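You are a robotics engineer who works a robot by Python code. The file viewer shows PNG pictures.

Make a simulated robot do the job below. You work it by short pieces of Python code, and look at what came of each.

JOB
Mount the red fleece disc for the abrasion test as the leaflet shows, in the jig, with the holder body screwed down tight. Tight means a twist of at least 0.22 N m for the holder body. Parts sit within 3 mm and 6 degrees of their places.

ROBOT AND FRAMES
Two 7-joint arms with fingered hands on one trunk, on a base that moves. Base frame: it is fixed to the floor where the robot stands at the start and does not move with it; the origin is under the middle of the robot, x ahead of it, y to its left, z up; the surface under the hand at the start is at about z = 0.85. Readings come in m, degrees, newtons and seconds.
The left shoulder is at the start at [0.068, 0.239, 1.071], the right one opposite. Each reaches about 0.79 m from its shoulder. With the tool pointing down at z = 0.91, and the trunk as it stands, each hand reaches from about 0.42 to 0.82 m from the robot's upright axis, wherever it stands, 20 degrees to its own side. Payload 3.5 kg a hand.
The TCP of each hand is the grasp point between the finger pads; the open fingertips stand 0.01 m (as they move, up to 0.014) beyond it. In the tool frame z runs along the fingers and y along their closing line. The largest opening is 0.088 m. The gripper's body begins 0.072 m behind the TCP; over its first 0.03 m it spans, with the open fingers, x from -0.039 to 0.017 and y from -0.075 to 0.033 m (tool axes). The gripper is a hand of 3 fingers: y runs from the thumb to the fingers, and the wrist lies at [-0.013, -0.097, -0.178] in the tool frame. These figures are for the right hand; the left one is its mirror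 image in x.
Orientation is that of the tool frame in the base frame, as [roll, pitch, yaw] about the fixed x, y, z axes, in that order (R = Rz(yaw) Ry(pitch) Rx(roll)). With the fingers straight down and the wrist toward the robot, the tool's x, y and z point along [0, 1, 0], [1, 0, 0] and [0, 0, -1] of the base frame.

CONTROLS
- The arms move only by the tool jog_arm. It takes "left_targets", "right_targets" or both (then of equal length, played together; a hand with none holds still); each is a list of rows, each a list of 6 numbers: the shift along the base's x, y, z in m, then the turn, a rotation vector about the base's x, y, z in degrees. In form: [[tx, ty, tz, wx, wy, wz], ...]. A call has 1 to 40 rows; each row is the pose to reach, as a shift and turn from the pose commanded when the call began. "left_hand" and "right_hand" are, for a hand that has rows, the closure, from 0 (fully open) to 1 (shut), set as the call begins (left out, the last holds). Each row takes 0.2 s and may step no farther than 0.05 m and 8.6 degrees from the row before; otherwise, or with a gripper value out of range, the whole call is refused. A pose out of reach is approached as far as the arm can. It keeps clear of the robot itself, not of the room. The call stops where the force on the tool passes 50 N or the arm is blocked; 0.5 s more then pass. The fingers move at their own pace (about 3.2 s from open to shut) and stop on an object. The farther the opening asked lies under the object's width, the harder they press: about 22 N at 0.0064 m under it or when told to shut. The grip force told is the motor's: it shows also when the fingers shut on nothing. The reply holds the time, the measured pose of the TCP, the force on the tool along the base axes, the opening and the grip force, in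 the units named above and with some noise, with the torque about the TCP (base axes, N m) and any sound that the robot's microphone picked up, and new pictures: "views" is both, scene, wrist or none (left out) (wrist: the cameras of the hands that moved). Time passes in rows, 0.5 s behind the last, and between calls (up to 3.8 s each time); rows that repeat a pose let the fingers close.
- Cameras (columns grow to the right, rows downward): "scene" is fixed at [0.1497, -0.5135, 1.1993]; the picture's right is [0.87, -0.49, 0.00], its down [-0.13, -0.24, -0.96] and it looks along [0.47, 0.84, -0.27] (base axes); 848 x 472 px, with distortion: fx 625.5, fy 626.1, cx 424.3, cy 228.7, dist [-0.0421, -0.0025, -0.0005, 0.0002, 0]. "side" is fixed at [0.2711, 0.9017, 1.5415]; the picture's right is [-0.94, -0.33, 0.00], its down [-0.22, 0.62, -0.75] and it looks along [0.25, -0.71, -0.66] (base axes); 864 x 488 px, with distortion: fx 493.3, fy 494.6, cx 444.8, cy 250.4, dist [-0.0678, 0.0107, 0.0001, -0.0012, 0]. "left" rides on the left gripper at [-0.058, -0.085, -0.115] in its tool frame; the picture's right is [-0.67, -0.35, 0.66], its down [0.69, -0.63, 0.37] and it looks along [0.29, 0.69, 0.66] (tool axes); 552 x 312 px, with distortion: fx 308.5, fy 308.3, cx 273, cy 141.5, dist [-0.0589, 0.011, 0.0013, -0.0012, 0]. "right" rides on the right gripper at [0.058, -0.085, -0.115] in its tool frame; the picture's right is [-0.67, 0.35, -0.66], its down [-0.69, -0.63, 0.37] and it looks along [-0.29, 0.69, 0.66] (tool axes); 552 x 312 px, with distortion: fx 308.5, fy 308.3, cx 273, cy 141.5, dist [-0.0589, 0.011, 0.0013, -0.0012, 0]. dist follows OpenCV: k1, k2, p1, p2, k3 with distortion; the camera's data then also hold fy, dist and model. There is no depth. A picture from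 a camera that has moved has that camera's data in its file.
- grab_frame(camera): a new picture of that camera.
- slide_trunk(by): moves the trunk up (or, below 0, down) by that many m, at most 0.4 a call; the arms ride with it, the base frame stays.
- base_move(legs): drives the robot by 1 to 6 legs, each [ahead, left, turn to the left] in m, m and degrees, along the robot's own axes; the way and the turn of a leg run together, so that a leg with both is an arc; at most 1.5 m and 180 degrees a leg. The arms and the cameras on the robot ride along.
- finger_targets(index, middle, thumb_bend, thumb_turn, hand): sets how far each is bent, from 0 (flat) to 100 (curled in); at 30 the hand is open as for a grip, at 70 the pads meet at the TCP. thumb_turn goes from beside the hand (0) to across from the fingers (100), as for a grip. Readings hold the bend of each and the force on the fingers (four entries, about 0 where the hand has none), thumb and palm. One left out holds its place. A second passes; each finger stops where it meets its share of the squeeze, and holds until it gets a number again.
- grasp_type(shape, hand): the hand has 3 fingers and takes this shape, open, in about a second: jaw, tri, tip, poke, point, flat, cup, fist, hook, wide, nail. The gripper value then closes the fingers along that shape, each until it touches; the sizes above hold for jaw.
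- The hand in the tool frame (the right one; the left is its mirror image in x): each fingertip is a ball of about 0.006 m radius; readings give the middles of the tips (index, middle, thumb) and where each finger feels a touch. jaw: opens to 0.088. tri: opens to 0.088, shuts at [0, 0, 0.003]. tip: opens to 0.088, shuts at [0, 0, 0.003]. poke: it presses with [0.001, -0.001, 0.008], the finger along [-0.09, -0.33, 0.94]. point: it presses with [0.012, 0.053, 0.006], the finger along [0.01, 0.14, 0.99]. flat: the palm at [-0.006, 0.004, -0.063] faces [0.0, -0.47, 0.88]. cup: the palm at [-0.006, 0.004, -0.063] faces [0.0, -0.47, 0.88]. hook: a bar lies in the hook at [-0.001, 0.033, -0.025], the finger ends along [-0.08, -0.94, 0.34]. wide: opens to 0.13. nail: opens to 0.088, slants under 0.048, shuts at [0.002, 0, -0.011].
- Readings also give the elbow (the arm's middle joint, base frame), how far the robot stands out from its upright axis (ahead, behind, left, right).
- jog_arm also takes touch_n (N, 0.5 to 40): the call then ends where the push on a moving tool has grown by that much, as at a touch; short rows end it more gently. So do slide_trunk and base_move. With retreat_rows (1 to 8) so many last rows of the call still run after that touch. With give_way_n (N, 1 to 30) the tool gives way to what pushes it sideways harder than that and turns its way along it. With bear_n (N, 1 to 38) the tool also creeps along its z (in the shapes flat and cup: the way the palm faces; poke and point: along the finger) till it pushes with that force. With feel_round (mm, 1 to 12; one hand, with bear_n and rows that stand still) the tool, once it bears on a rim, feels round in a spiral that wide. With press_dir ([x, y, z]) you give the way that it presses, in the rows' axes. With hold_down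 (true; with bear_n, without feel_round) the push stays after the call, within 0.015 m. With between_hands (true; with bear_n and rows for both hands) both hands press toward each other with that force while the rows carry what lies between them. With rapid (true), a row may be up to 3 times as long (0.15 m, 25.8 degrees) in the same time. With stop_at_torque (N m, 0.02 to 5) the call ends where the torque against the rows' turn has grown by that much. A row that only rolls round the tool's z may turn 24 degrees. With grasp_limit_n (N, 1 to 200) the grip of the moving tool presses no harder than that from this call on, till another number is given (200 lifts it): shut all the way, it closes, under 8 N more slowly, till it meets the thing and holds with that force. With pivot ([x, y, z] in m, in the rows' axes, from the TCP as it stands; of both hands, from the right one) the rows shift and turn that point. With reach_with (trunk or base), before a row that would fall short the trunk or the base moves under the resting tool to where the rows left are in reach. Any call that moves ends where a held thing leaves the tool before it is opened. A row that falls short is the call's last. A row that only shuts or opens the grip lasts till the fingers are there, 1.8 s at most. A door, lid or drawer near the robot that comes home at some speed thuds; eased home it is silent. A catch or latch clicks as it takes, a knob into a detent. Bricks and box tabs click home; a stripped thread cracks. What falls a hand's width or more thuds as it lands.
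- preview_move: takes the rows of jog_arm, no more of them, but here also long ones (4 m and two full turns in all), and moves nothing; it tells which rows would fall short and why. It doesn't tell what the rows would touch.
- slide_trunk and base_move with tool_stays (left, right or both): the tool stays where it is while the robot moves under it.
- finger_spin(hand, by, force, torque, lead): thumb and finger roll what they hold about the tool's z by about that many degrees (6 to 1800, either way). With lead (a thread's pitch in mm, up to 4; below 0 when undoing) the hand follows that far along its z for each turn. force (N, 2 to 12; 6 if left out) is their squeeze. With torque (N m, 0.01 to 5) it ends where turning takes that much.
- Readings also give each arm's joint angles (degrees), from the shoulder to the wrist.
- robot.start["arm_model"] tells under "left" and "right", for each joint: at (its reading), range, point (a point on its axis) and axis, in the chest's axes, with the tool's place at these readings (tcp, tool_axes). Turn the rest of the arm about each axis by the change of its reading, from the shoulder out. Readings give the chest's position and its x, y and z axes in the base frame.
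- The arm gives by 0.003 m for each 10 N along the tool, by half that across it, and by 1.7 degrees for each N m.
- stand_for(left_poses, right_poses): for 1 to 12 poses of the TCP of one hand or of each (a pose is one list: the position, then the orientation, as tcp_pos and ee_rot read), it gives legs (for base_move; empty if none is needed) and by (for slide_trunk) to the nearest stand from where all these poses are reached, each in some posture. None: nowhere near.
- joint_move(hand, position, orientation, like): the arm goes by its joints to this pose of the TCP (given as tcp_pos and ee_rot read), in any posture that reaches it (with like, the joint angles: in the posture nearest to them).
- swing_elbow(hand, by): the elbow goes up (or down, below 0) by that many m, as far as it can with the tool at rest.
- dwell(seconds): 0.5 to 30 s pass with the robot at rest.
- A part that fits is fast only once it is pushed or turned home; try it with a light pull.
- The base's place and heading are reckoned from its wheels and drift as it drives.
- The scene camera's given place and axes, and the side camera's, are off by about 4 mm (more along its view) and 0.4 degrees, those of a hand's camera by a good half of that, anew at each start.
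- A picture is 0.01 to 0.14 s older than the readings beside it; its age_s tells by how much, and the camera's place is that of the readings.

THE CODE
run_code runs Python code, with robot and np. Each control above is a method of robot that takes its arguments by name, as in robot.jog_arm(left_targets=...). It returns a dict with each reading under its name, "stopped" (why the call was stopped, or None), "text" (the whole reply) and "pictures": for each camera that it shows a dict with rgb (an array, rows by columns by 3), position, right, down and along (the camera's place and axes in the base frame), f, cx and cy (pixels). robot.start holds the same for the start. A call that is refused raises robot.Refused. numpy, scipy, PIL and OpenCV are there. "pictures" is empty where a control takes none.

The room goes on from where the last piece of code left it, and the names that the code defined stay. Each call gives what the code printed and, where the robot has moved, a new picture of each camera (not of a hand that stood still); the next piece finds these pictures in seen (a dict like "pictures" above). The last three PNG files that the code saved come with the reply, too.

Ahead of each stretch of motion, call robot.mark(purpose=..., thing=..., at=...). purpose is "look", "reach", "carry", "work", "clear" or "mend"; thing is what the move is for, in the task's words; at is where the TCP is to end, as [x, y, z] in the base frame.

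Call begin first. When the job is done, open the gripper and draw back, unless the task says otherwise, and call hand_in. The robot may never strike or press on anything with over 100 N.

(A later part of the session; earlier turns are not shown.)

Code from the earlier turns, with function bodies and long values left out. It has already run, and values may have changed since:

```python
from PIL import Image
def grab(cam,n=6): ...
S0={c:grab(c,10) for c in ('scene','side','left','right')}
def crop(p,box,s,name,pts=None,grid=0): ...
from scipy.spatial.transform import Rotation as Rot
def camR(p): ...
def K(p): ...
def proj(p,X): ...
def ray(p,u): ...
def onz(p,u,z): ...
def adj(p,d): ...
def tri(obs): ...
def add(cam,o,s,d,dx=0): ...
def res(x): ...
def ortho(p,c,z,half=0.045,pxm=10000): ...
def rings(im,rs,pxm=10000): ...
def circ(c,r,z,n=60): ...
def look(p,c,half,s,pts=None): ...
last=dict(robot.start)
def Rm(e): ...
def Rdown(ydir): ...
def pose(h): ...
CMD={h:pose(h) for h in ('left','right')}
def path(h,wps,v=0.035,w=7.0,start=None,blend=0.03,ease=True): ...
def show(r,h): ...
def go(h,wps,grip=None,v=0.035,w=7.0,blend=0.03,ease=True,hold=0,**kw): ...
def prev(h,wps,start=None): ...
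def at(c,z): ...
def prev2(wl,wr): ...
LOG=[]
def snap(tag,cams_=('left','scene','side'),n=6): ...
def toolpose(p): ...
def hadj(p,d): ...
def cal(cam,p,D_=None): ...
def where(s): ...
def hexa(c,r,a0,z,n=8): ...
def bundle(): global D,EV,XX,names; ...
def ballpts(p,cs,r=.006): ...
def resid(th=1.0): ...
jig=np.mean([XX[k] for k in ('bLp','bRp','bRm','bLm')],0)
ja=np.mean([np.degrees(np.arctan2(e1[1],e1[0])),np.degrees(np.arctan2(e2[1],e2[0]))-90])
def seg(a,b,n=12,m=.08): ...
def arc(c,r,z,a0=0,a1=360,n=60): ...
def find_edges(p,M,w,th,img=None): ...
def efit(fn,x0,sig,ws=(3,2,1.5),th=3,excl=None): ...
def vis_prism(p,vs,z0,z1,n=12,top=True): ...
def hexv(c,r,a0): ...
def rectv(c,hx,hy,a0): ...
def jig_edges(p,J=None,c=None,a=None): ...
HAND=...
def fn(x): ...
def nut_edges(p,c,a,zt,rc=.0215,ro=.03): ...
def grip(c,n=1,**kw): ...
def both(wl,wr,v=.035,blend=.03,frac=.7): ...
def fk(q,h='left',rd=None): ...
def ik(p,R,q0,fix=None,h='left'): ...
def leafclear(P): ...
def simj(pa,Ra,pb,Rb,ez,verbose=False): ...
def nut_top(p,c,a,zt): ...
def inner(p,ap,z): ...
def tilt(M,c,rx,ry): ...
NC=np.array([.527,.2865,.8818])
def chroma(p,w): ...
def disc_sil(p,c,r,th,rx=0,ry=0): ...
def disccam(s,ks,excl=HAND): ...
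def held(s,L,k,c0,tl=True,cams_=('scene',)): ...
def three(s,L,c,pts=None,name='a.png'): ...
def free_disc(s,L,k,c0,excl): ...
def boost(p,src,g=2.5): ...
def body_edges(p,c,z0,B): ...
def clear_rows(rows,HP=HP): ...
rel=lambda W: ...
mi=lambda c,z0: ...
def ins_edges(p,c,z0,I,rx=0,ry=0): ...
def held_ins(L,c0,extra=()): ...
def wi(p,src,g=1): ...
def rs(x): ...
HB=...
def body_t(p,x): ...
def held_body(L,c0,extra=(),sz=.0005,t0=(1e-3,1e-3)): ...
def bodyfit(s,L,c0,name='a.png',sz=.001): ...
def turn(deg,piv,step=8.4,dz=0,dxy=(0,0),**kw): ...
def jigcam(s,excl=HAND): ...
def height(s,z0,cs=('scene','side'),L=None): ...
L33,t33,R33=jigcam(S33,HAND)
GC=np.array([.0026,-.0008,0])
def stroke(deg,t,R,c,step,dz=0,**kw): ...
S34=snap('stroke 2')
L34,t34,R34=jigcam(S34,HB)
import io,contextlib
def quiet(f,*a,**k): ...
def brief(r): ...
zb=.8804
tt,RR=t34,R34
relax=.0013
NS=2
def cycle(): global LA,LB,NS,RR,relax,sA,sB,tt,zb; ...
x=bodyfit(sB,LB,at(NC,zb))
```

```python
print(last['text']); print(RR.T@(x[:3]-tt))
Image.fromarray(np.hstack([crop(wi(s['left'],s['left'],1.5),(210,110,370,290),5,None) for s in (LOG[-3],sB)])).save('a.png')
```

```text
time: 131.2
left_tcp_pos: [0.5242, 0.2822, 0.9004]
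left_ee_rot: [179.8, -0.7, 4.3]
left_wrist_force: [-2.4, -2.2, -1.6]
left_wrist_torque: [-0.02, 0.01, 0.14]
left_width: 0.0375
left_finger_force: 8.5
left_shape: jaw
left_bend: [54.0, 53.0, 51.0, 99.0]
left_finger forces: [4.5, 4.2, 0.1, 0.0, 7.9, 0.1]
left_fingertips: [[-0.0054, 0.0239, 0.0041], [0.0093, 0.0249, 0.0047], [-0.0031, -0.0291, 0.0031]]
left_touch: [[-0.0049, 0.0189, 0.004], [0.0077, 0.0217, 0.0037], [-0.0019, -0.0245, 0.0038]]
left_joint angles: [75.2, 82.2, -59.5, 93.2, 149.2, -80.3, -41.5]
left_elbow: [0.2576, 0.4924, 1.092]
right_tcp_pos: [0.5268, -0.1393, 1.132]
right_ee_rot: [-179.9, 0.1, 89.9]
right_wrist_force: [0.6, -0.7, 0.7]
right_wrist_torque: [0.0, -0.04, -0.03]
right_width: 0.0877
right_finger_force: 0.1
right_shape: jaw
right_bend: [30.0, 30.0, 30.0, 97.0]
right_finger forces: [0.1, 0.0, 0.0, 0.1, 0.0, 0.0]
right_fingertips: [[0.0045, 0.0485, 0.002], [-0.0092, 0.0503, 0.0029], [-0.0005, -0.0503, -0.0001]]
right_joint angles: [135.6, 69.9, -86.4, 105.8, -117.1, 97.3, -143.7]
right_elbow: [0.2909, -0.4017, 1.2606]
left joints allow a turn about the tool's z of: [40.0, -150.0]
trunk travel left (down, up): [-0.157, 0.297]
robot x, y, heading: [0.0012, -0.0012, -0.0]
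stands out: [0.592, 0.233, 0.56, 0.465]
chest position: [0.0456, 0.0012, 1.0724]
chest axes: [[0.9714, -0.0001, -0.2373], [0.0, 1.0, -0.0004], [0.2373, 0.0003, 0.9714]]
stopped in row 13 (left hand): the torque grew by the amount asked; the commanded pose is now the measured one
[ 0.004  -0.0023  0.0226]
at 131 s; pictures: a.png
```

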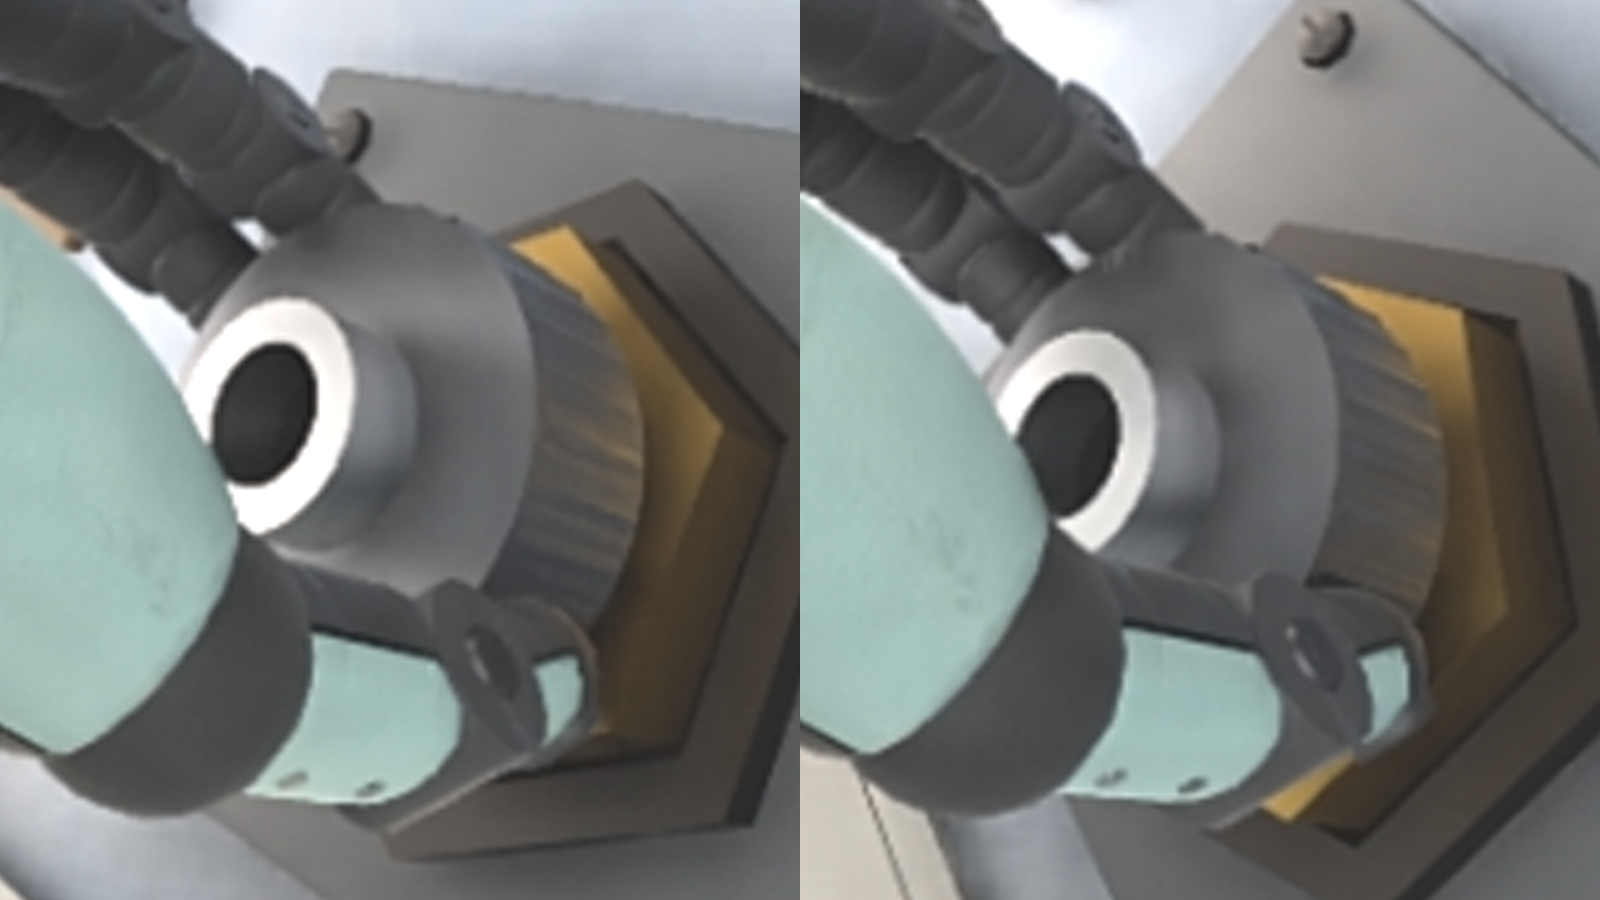

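```python
def tighten(deg,grow,step=2.5,dz=-.0008,lim=22):
    global tt,RR,LB,sB
    n=int(np.ceil(deg/step)); piv=(NC-tt)[:2]
    rows=[[0]*6]+[[0,0,dz*min(1,(i+1)/3),0,0,-deg*(i+1)/n] for i in range(n)]
    assert 'every row' in robot.preview_move(left_targets=rows)['text']
    r=robot.jog_arm(left_targets=rows+[rows[-1]]*2,left_hand=1.0,pivot=[float(piv[0]),float(piv[1]),0.0],stop_at_torque=grow,grasp_limit_n=lim); last.update(r); show(r,'left')
    sB=quiet(snap,'tight'); LB,tt,RR=jigcam(sB,HB); return r
sP=sB
r=tighten(28,0.2)
x=height(sB,zb,('scene',),LB); x=bodyfit(sB,LB,x); print(RR.T@(x[:3]-tt))
Image.fromarray(np.hstack([crop(wi(s['left'],s['left'],1.5),(210,110,370,290),5,None) for s in (sP,sB)])).save('b.png')
```

```text
t 133.8 stopped stopped in row 7 (left hand): the torque grew by the amount asked; the commanded pose is now the measured one
   tcp_pos [0.5219, 0.2844, 0.9001]
   ee_rot [179.5, -0.7, -6.1]
   wrist_force [-4.9, -0.2, 0.3]
   wrist_torque [0.06, -0.01, 0.34]
   width 0.0338
   finger_force 21.9
   bend [55.0, 53.0, 55.0, 100.0]
   finger forces [13.0, 11.1, 0.0, 0.0, 25.3, 0.0]
   fingertips [[-0.0048, 0.0218, 0.003], [0.0097, 0.0237, 0.0045], [-0.002, -0.0262, 0.0022]]
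   joint angles [76.0, 78.9, -59.0, 88.5, 154.5, -90.2, -47.5]
   elbow [0.2715, 0.4864, 1.0837]
   ["left joints allow a turn about the tool's z of: [20.0, -160.0]", 'chest position: [0.0438, 0.0012, 1.0744]', 'stopped in row 7 (left hand): the torque grew by the amount asked; the commanded pose is now the measured one']
inl 92 cam corr [-0.  -1.3 -1.6 -1.7 -0.7 -0.5] tcp [0.5218 0.2851 0.8989]
n 168 inl 135 med px 0.28 sd [0.0001 0.0001 0.0001]
tight body bottom [527.19 286.87 877.14]
n 63 inl 59 med px 0.25 sd [0.0002 0.0004 0.0003 0.4546 0.3724]
body [ 0.5272  0.2865  0.8769 -0.2996  0.2474]
n 232 inl 168 med px 0.3 sd [0.0002 0.0002 0.0001 0.3315 0.2941]
body [ 0.5272  0.2868  0.8772 -0.2461  0.0701]
off [-0.18 -0.33  4.6 ]
[ 0.0049 -0.0026  0.0217]
at 134 s; pictures: scene, left, side, a.png, b.png
```

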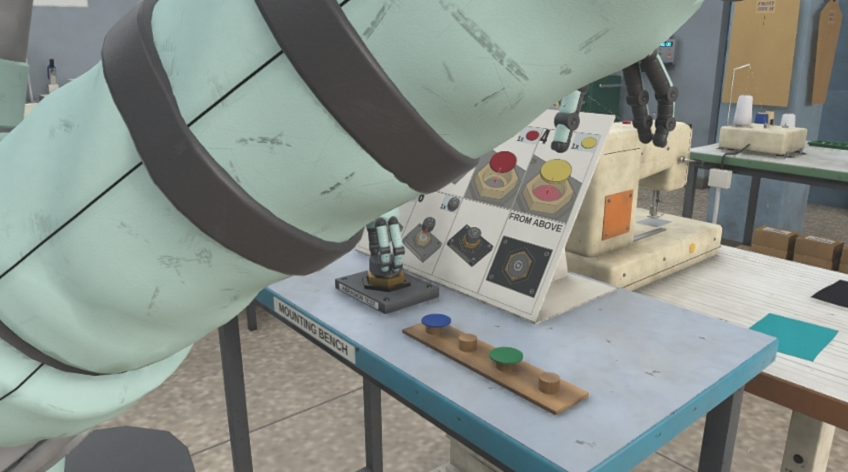

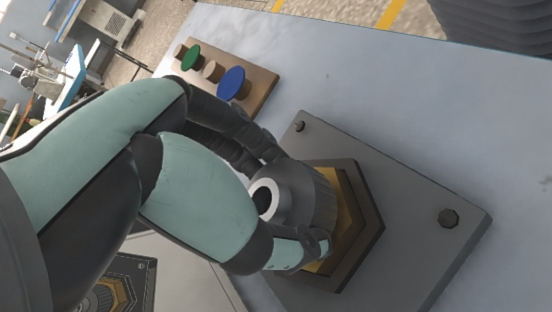

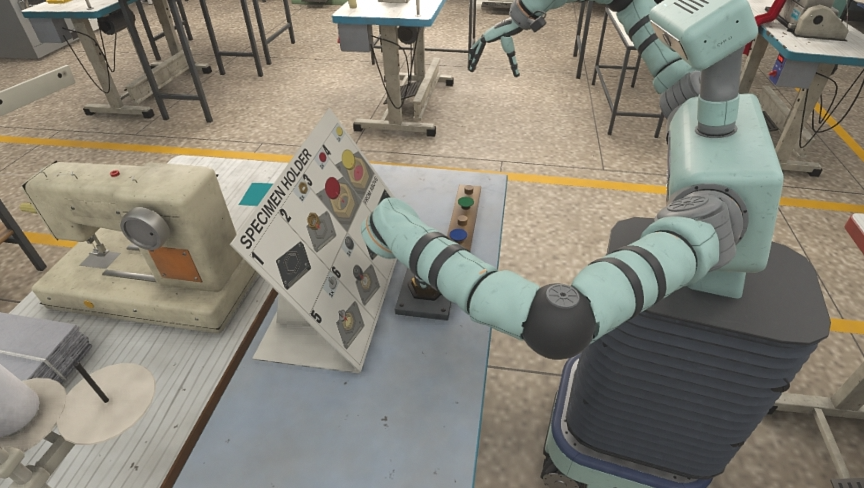

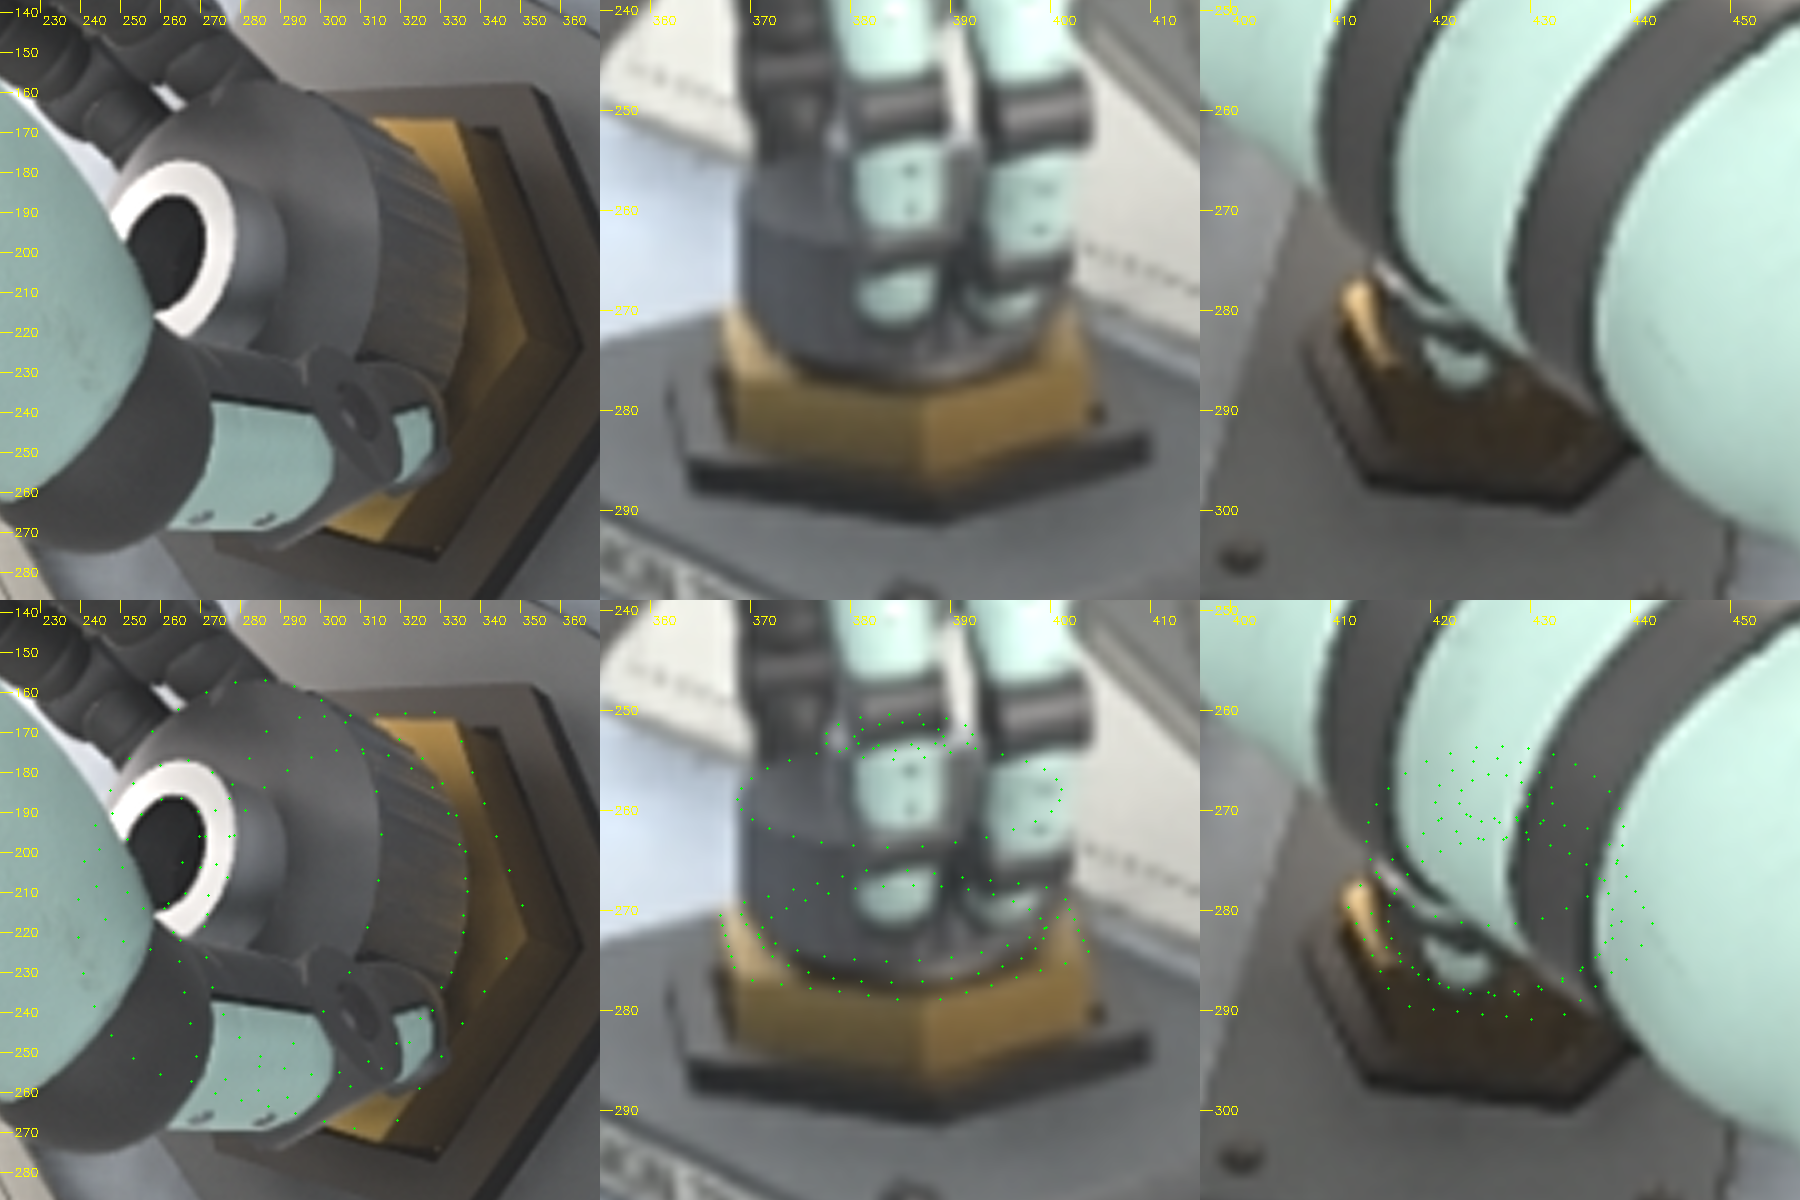

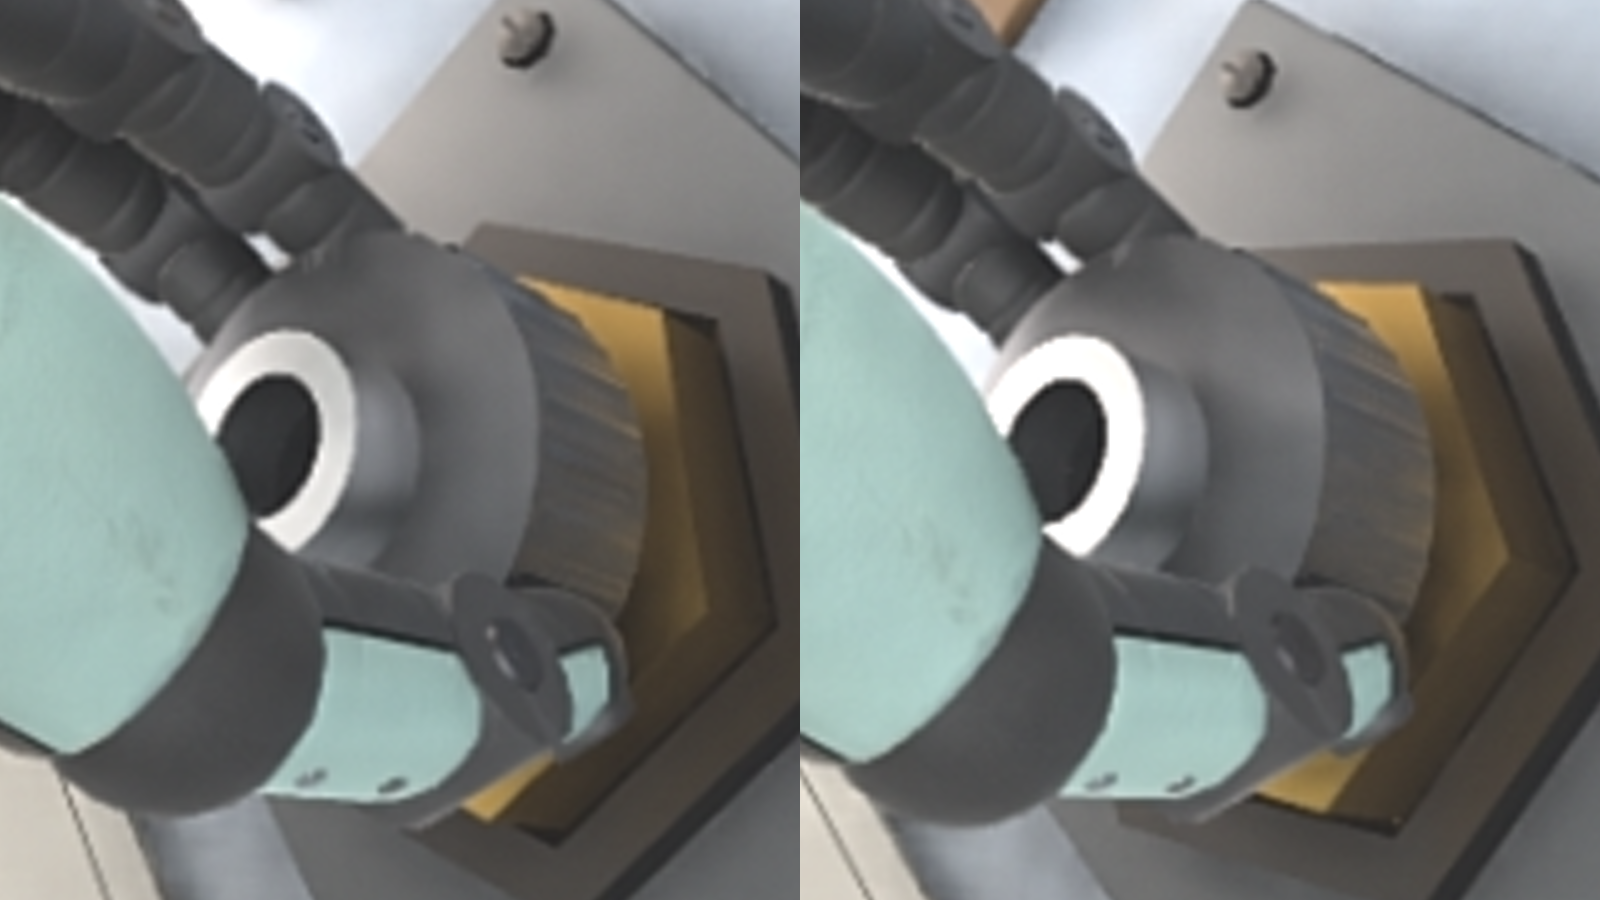

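```python
R0=Rot.from_matrix(RR); CMD['left']=(tt.copy(),R0)
end=np.array([.47,.32,1.0])
wps=[(tt+[0,0,.05],R0),(end,Rot.from_euler('z',35,degrees=True)*R0)]
rows=[[0]*6]+path('left',wps,.022,blend=.018)
assert 'every row' in robot.preview_move(left_targets=rows)['text']
robot.mark(purpose='clear',thing='holder body',at=end.tolist())
r=robot.jog_arm(left_targets=rows,left_hand=.25); last.update(r); show(r,'left')
SF=snap('final',n=12); LF,tF,RF=jigcam(SF,HAND)
x=height(SF,.877); x=bodyfit(SF,LF,x)
cs=[LF,cal('scene',SF['scene']),cal('side',SF['side'])]
xn,E=efit(lambda x:[(p,nut_top(p,x[:2],x[2],x[3])[:72]) for p in cs],[*NC[:2],9.5,NC[2]],[.001,.001,3,.001],excl=HAND,ws=(2,1.5,1)); print('nut',xn,'jig',jig,ja)
d=[np.clip(np.abs(SF[c]['rgb']-S0[c]['rgb'])*4,0,255).astype(np.uint8)[:472,:848] for c in ('scene','side')]
Image.fromarray(np.vstack(d)).save('b.png')
```

```text
t 137.7 stopped None
   tcp_pos [0.4703, 0.3196, 0.9997]
   ee_rot [179.5, -0.7, 28.5]
   wrist_force [0.1, 1.5, 0.7]
   wrist_torque [0.0, 0.01, -0.01]
   width 0.066
   finger_force 0.0
   bend [40.0, 40.0, 40.0, 99.0]
   finger forces [0.0, 0.0, 0.0, 0.0, 0.1, 0.1]
   fingertips [[-0.0049, 0.0389, 0.0033], [0.0092, 0.0399, 0.0025], [-0.0007, -0.0395, 0.0027]]
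   joint angles [78.1, 104.7, -54.6, 109.9, 149.5, -72.1, -19.1]
   elbow [0.1632, 0.5212, 1.159]
   ["left joints allow a turn about the tool's z of: [30.0, -120.0]", 'chest position: [0.0443, 0.0008, 1.0725]']
cam in tool [-0.0572 -0.0861 -0.1179] [[-0.6689, -0.347, 0.6574], [0.6863, -0.6279, 0.367], [0.2855, 0.6966, 0.6582]]
inl 141 cam corr [-0.9 -0.2 -1.8 -2.   0.3  1.2] tcp [0.4699 0.3201 1.0013]
n 243 inl 211 med px 0.13 sd [0.0001 0.0001 0.0001]
final body bottom [527.13 286.73 877.24]
n 123 inl 122 med px 0.1 sd [0.0003 0.0003 0.0004 0.4204 0.3559]
body [ 0.5272  0.2866  0.8776  0.0015 -0.223 ]
n 361 inl 332 med px 0.12 sd [0.0002 0.0002 0.0001 0.2897 0.2693]
body [ 0.5272  0.2865  0.8773 -0.0743 -0.1273]
off [-0.25 -0.01  4.46]
n 132 inl 120 med px 0.13 sd [0.0001 0.0001 0.578  0.0002]
nut [0.5271 0.2865 9.1833 0.8819] jig [0.5272 0.2864 0.8663] 10.932595169619711
at 138 s; pictures: scene, left, side, a.png, b.png
```

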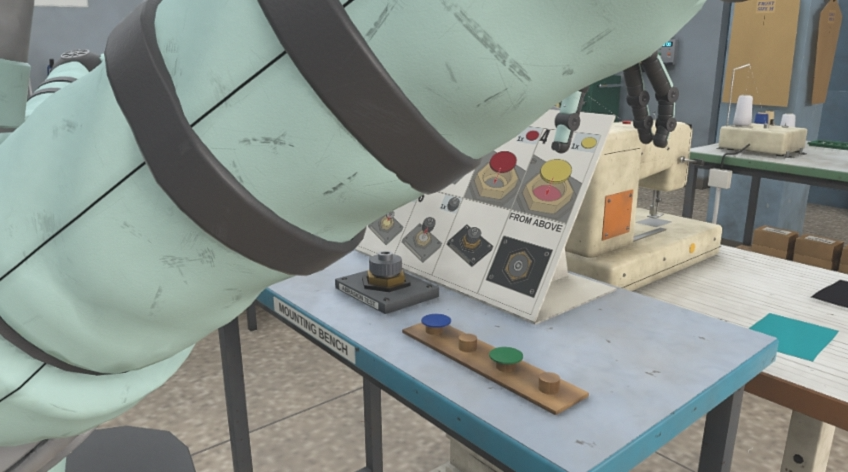

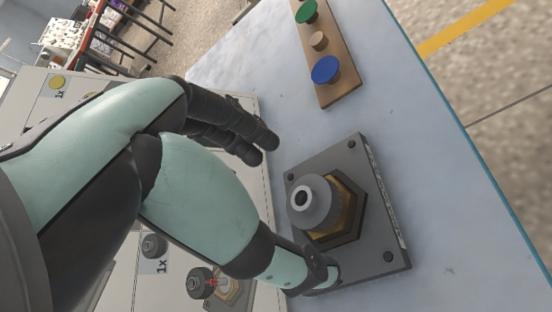

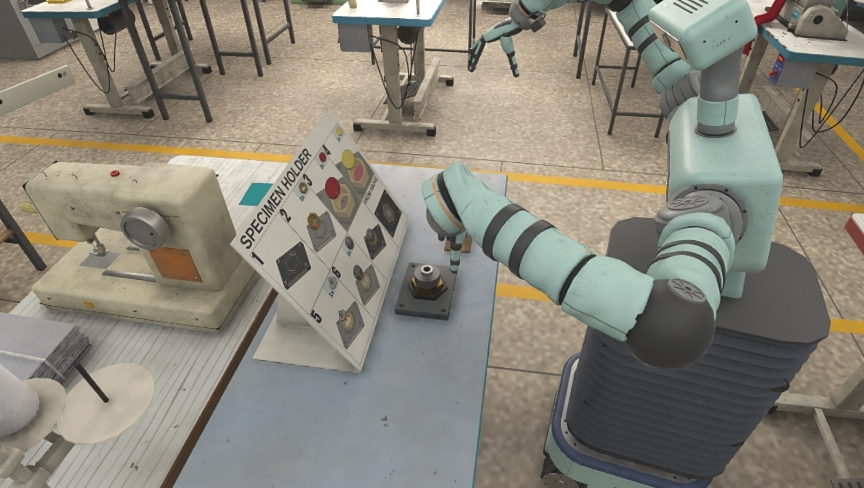

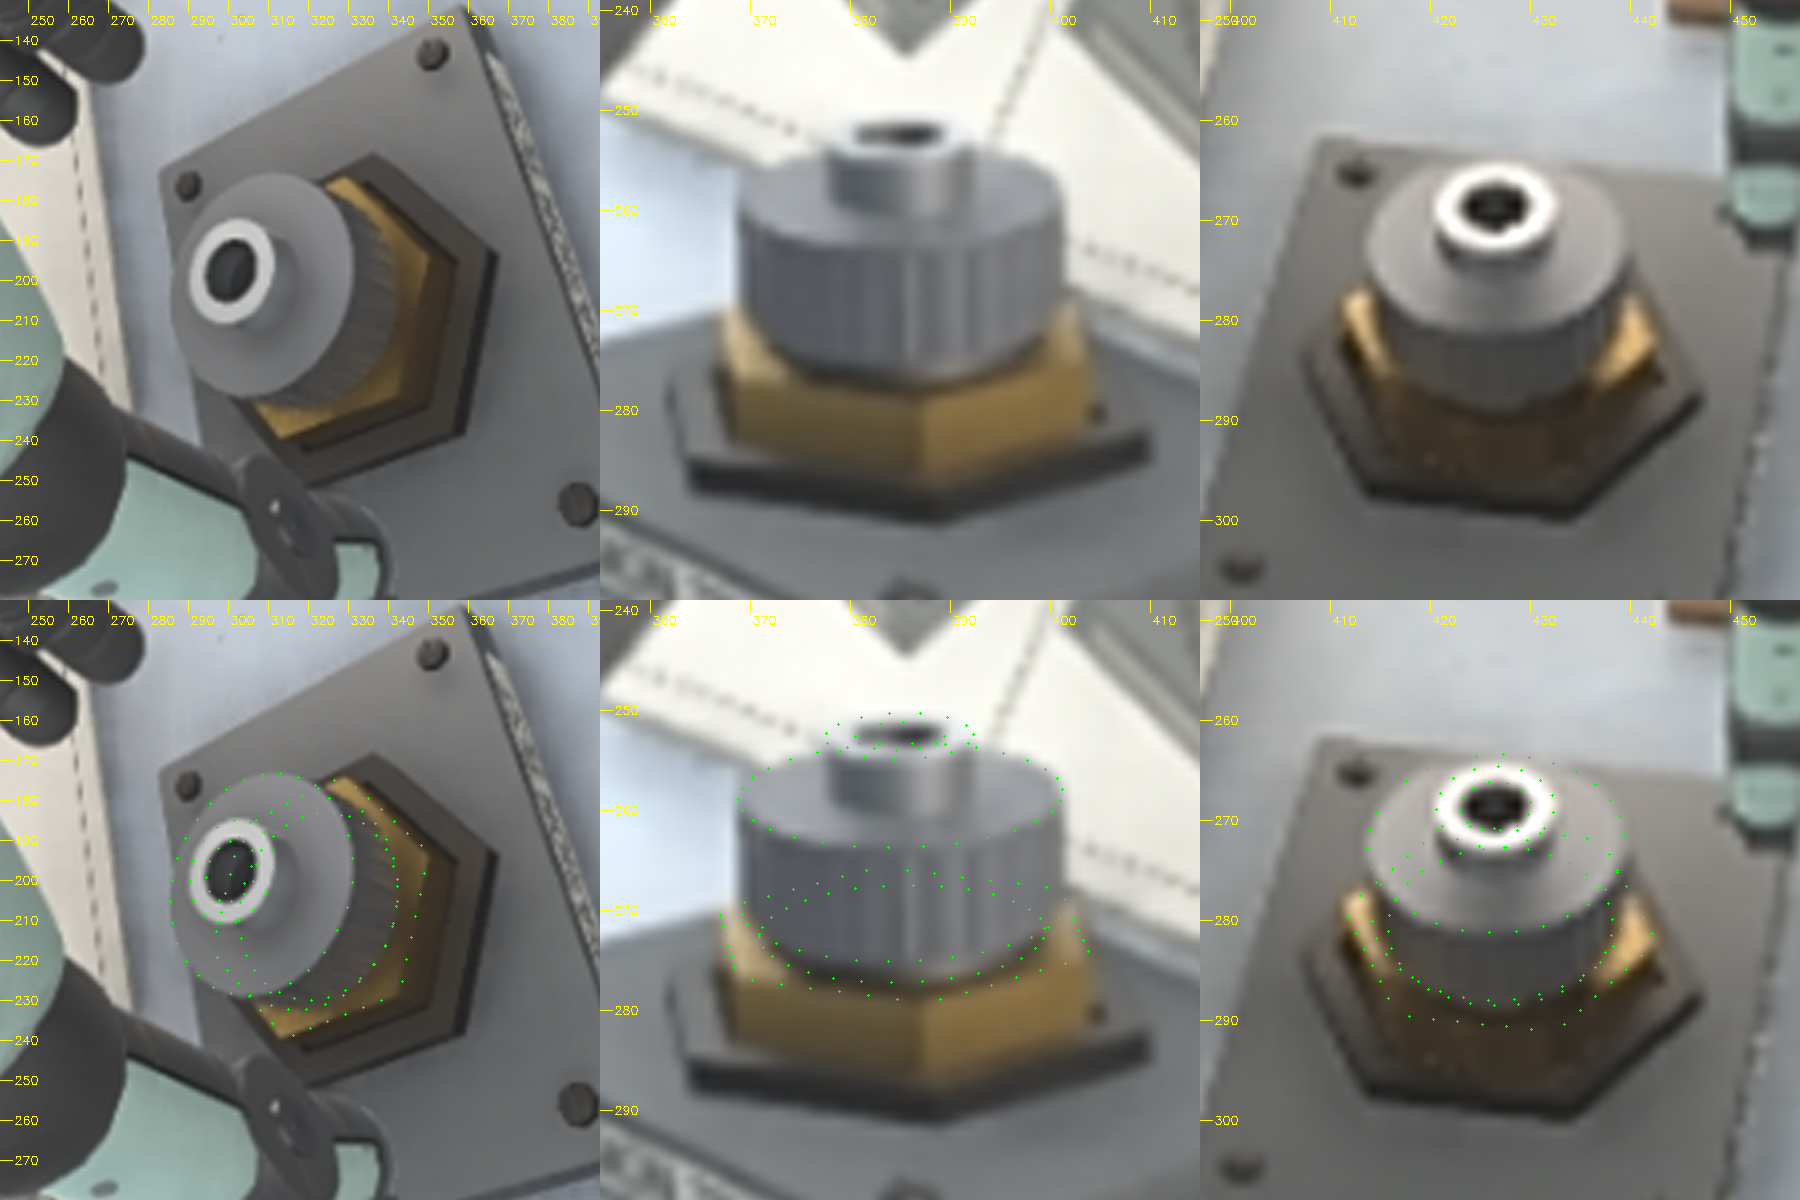

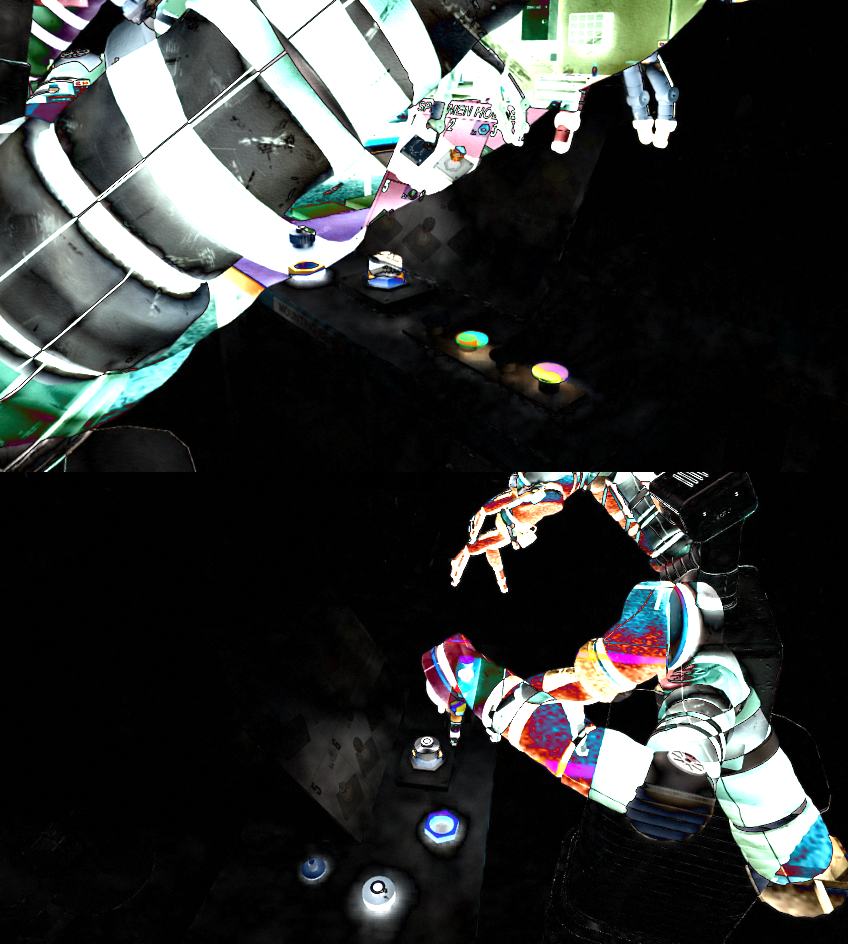

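Request:
hand_in()

```text
Handed in.
```

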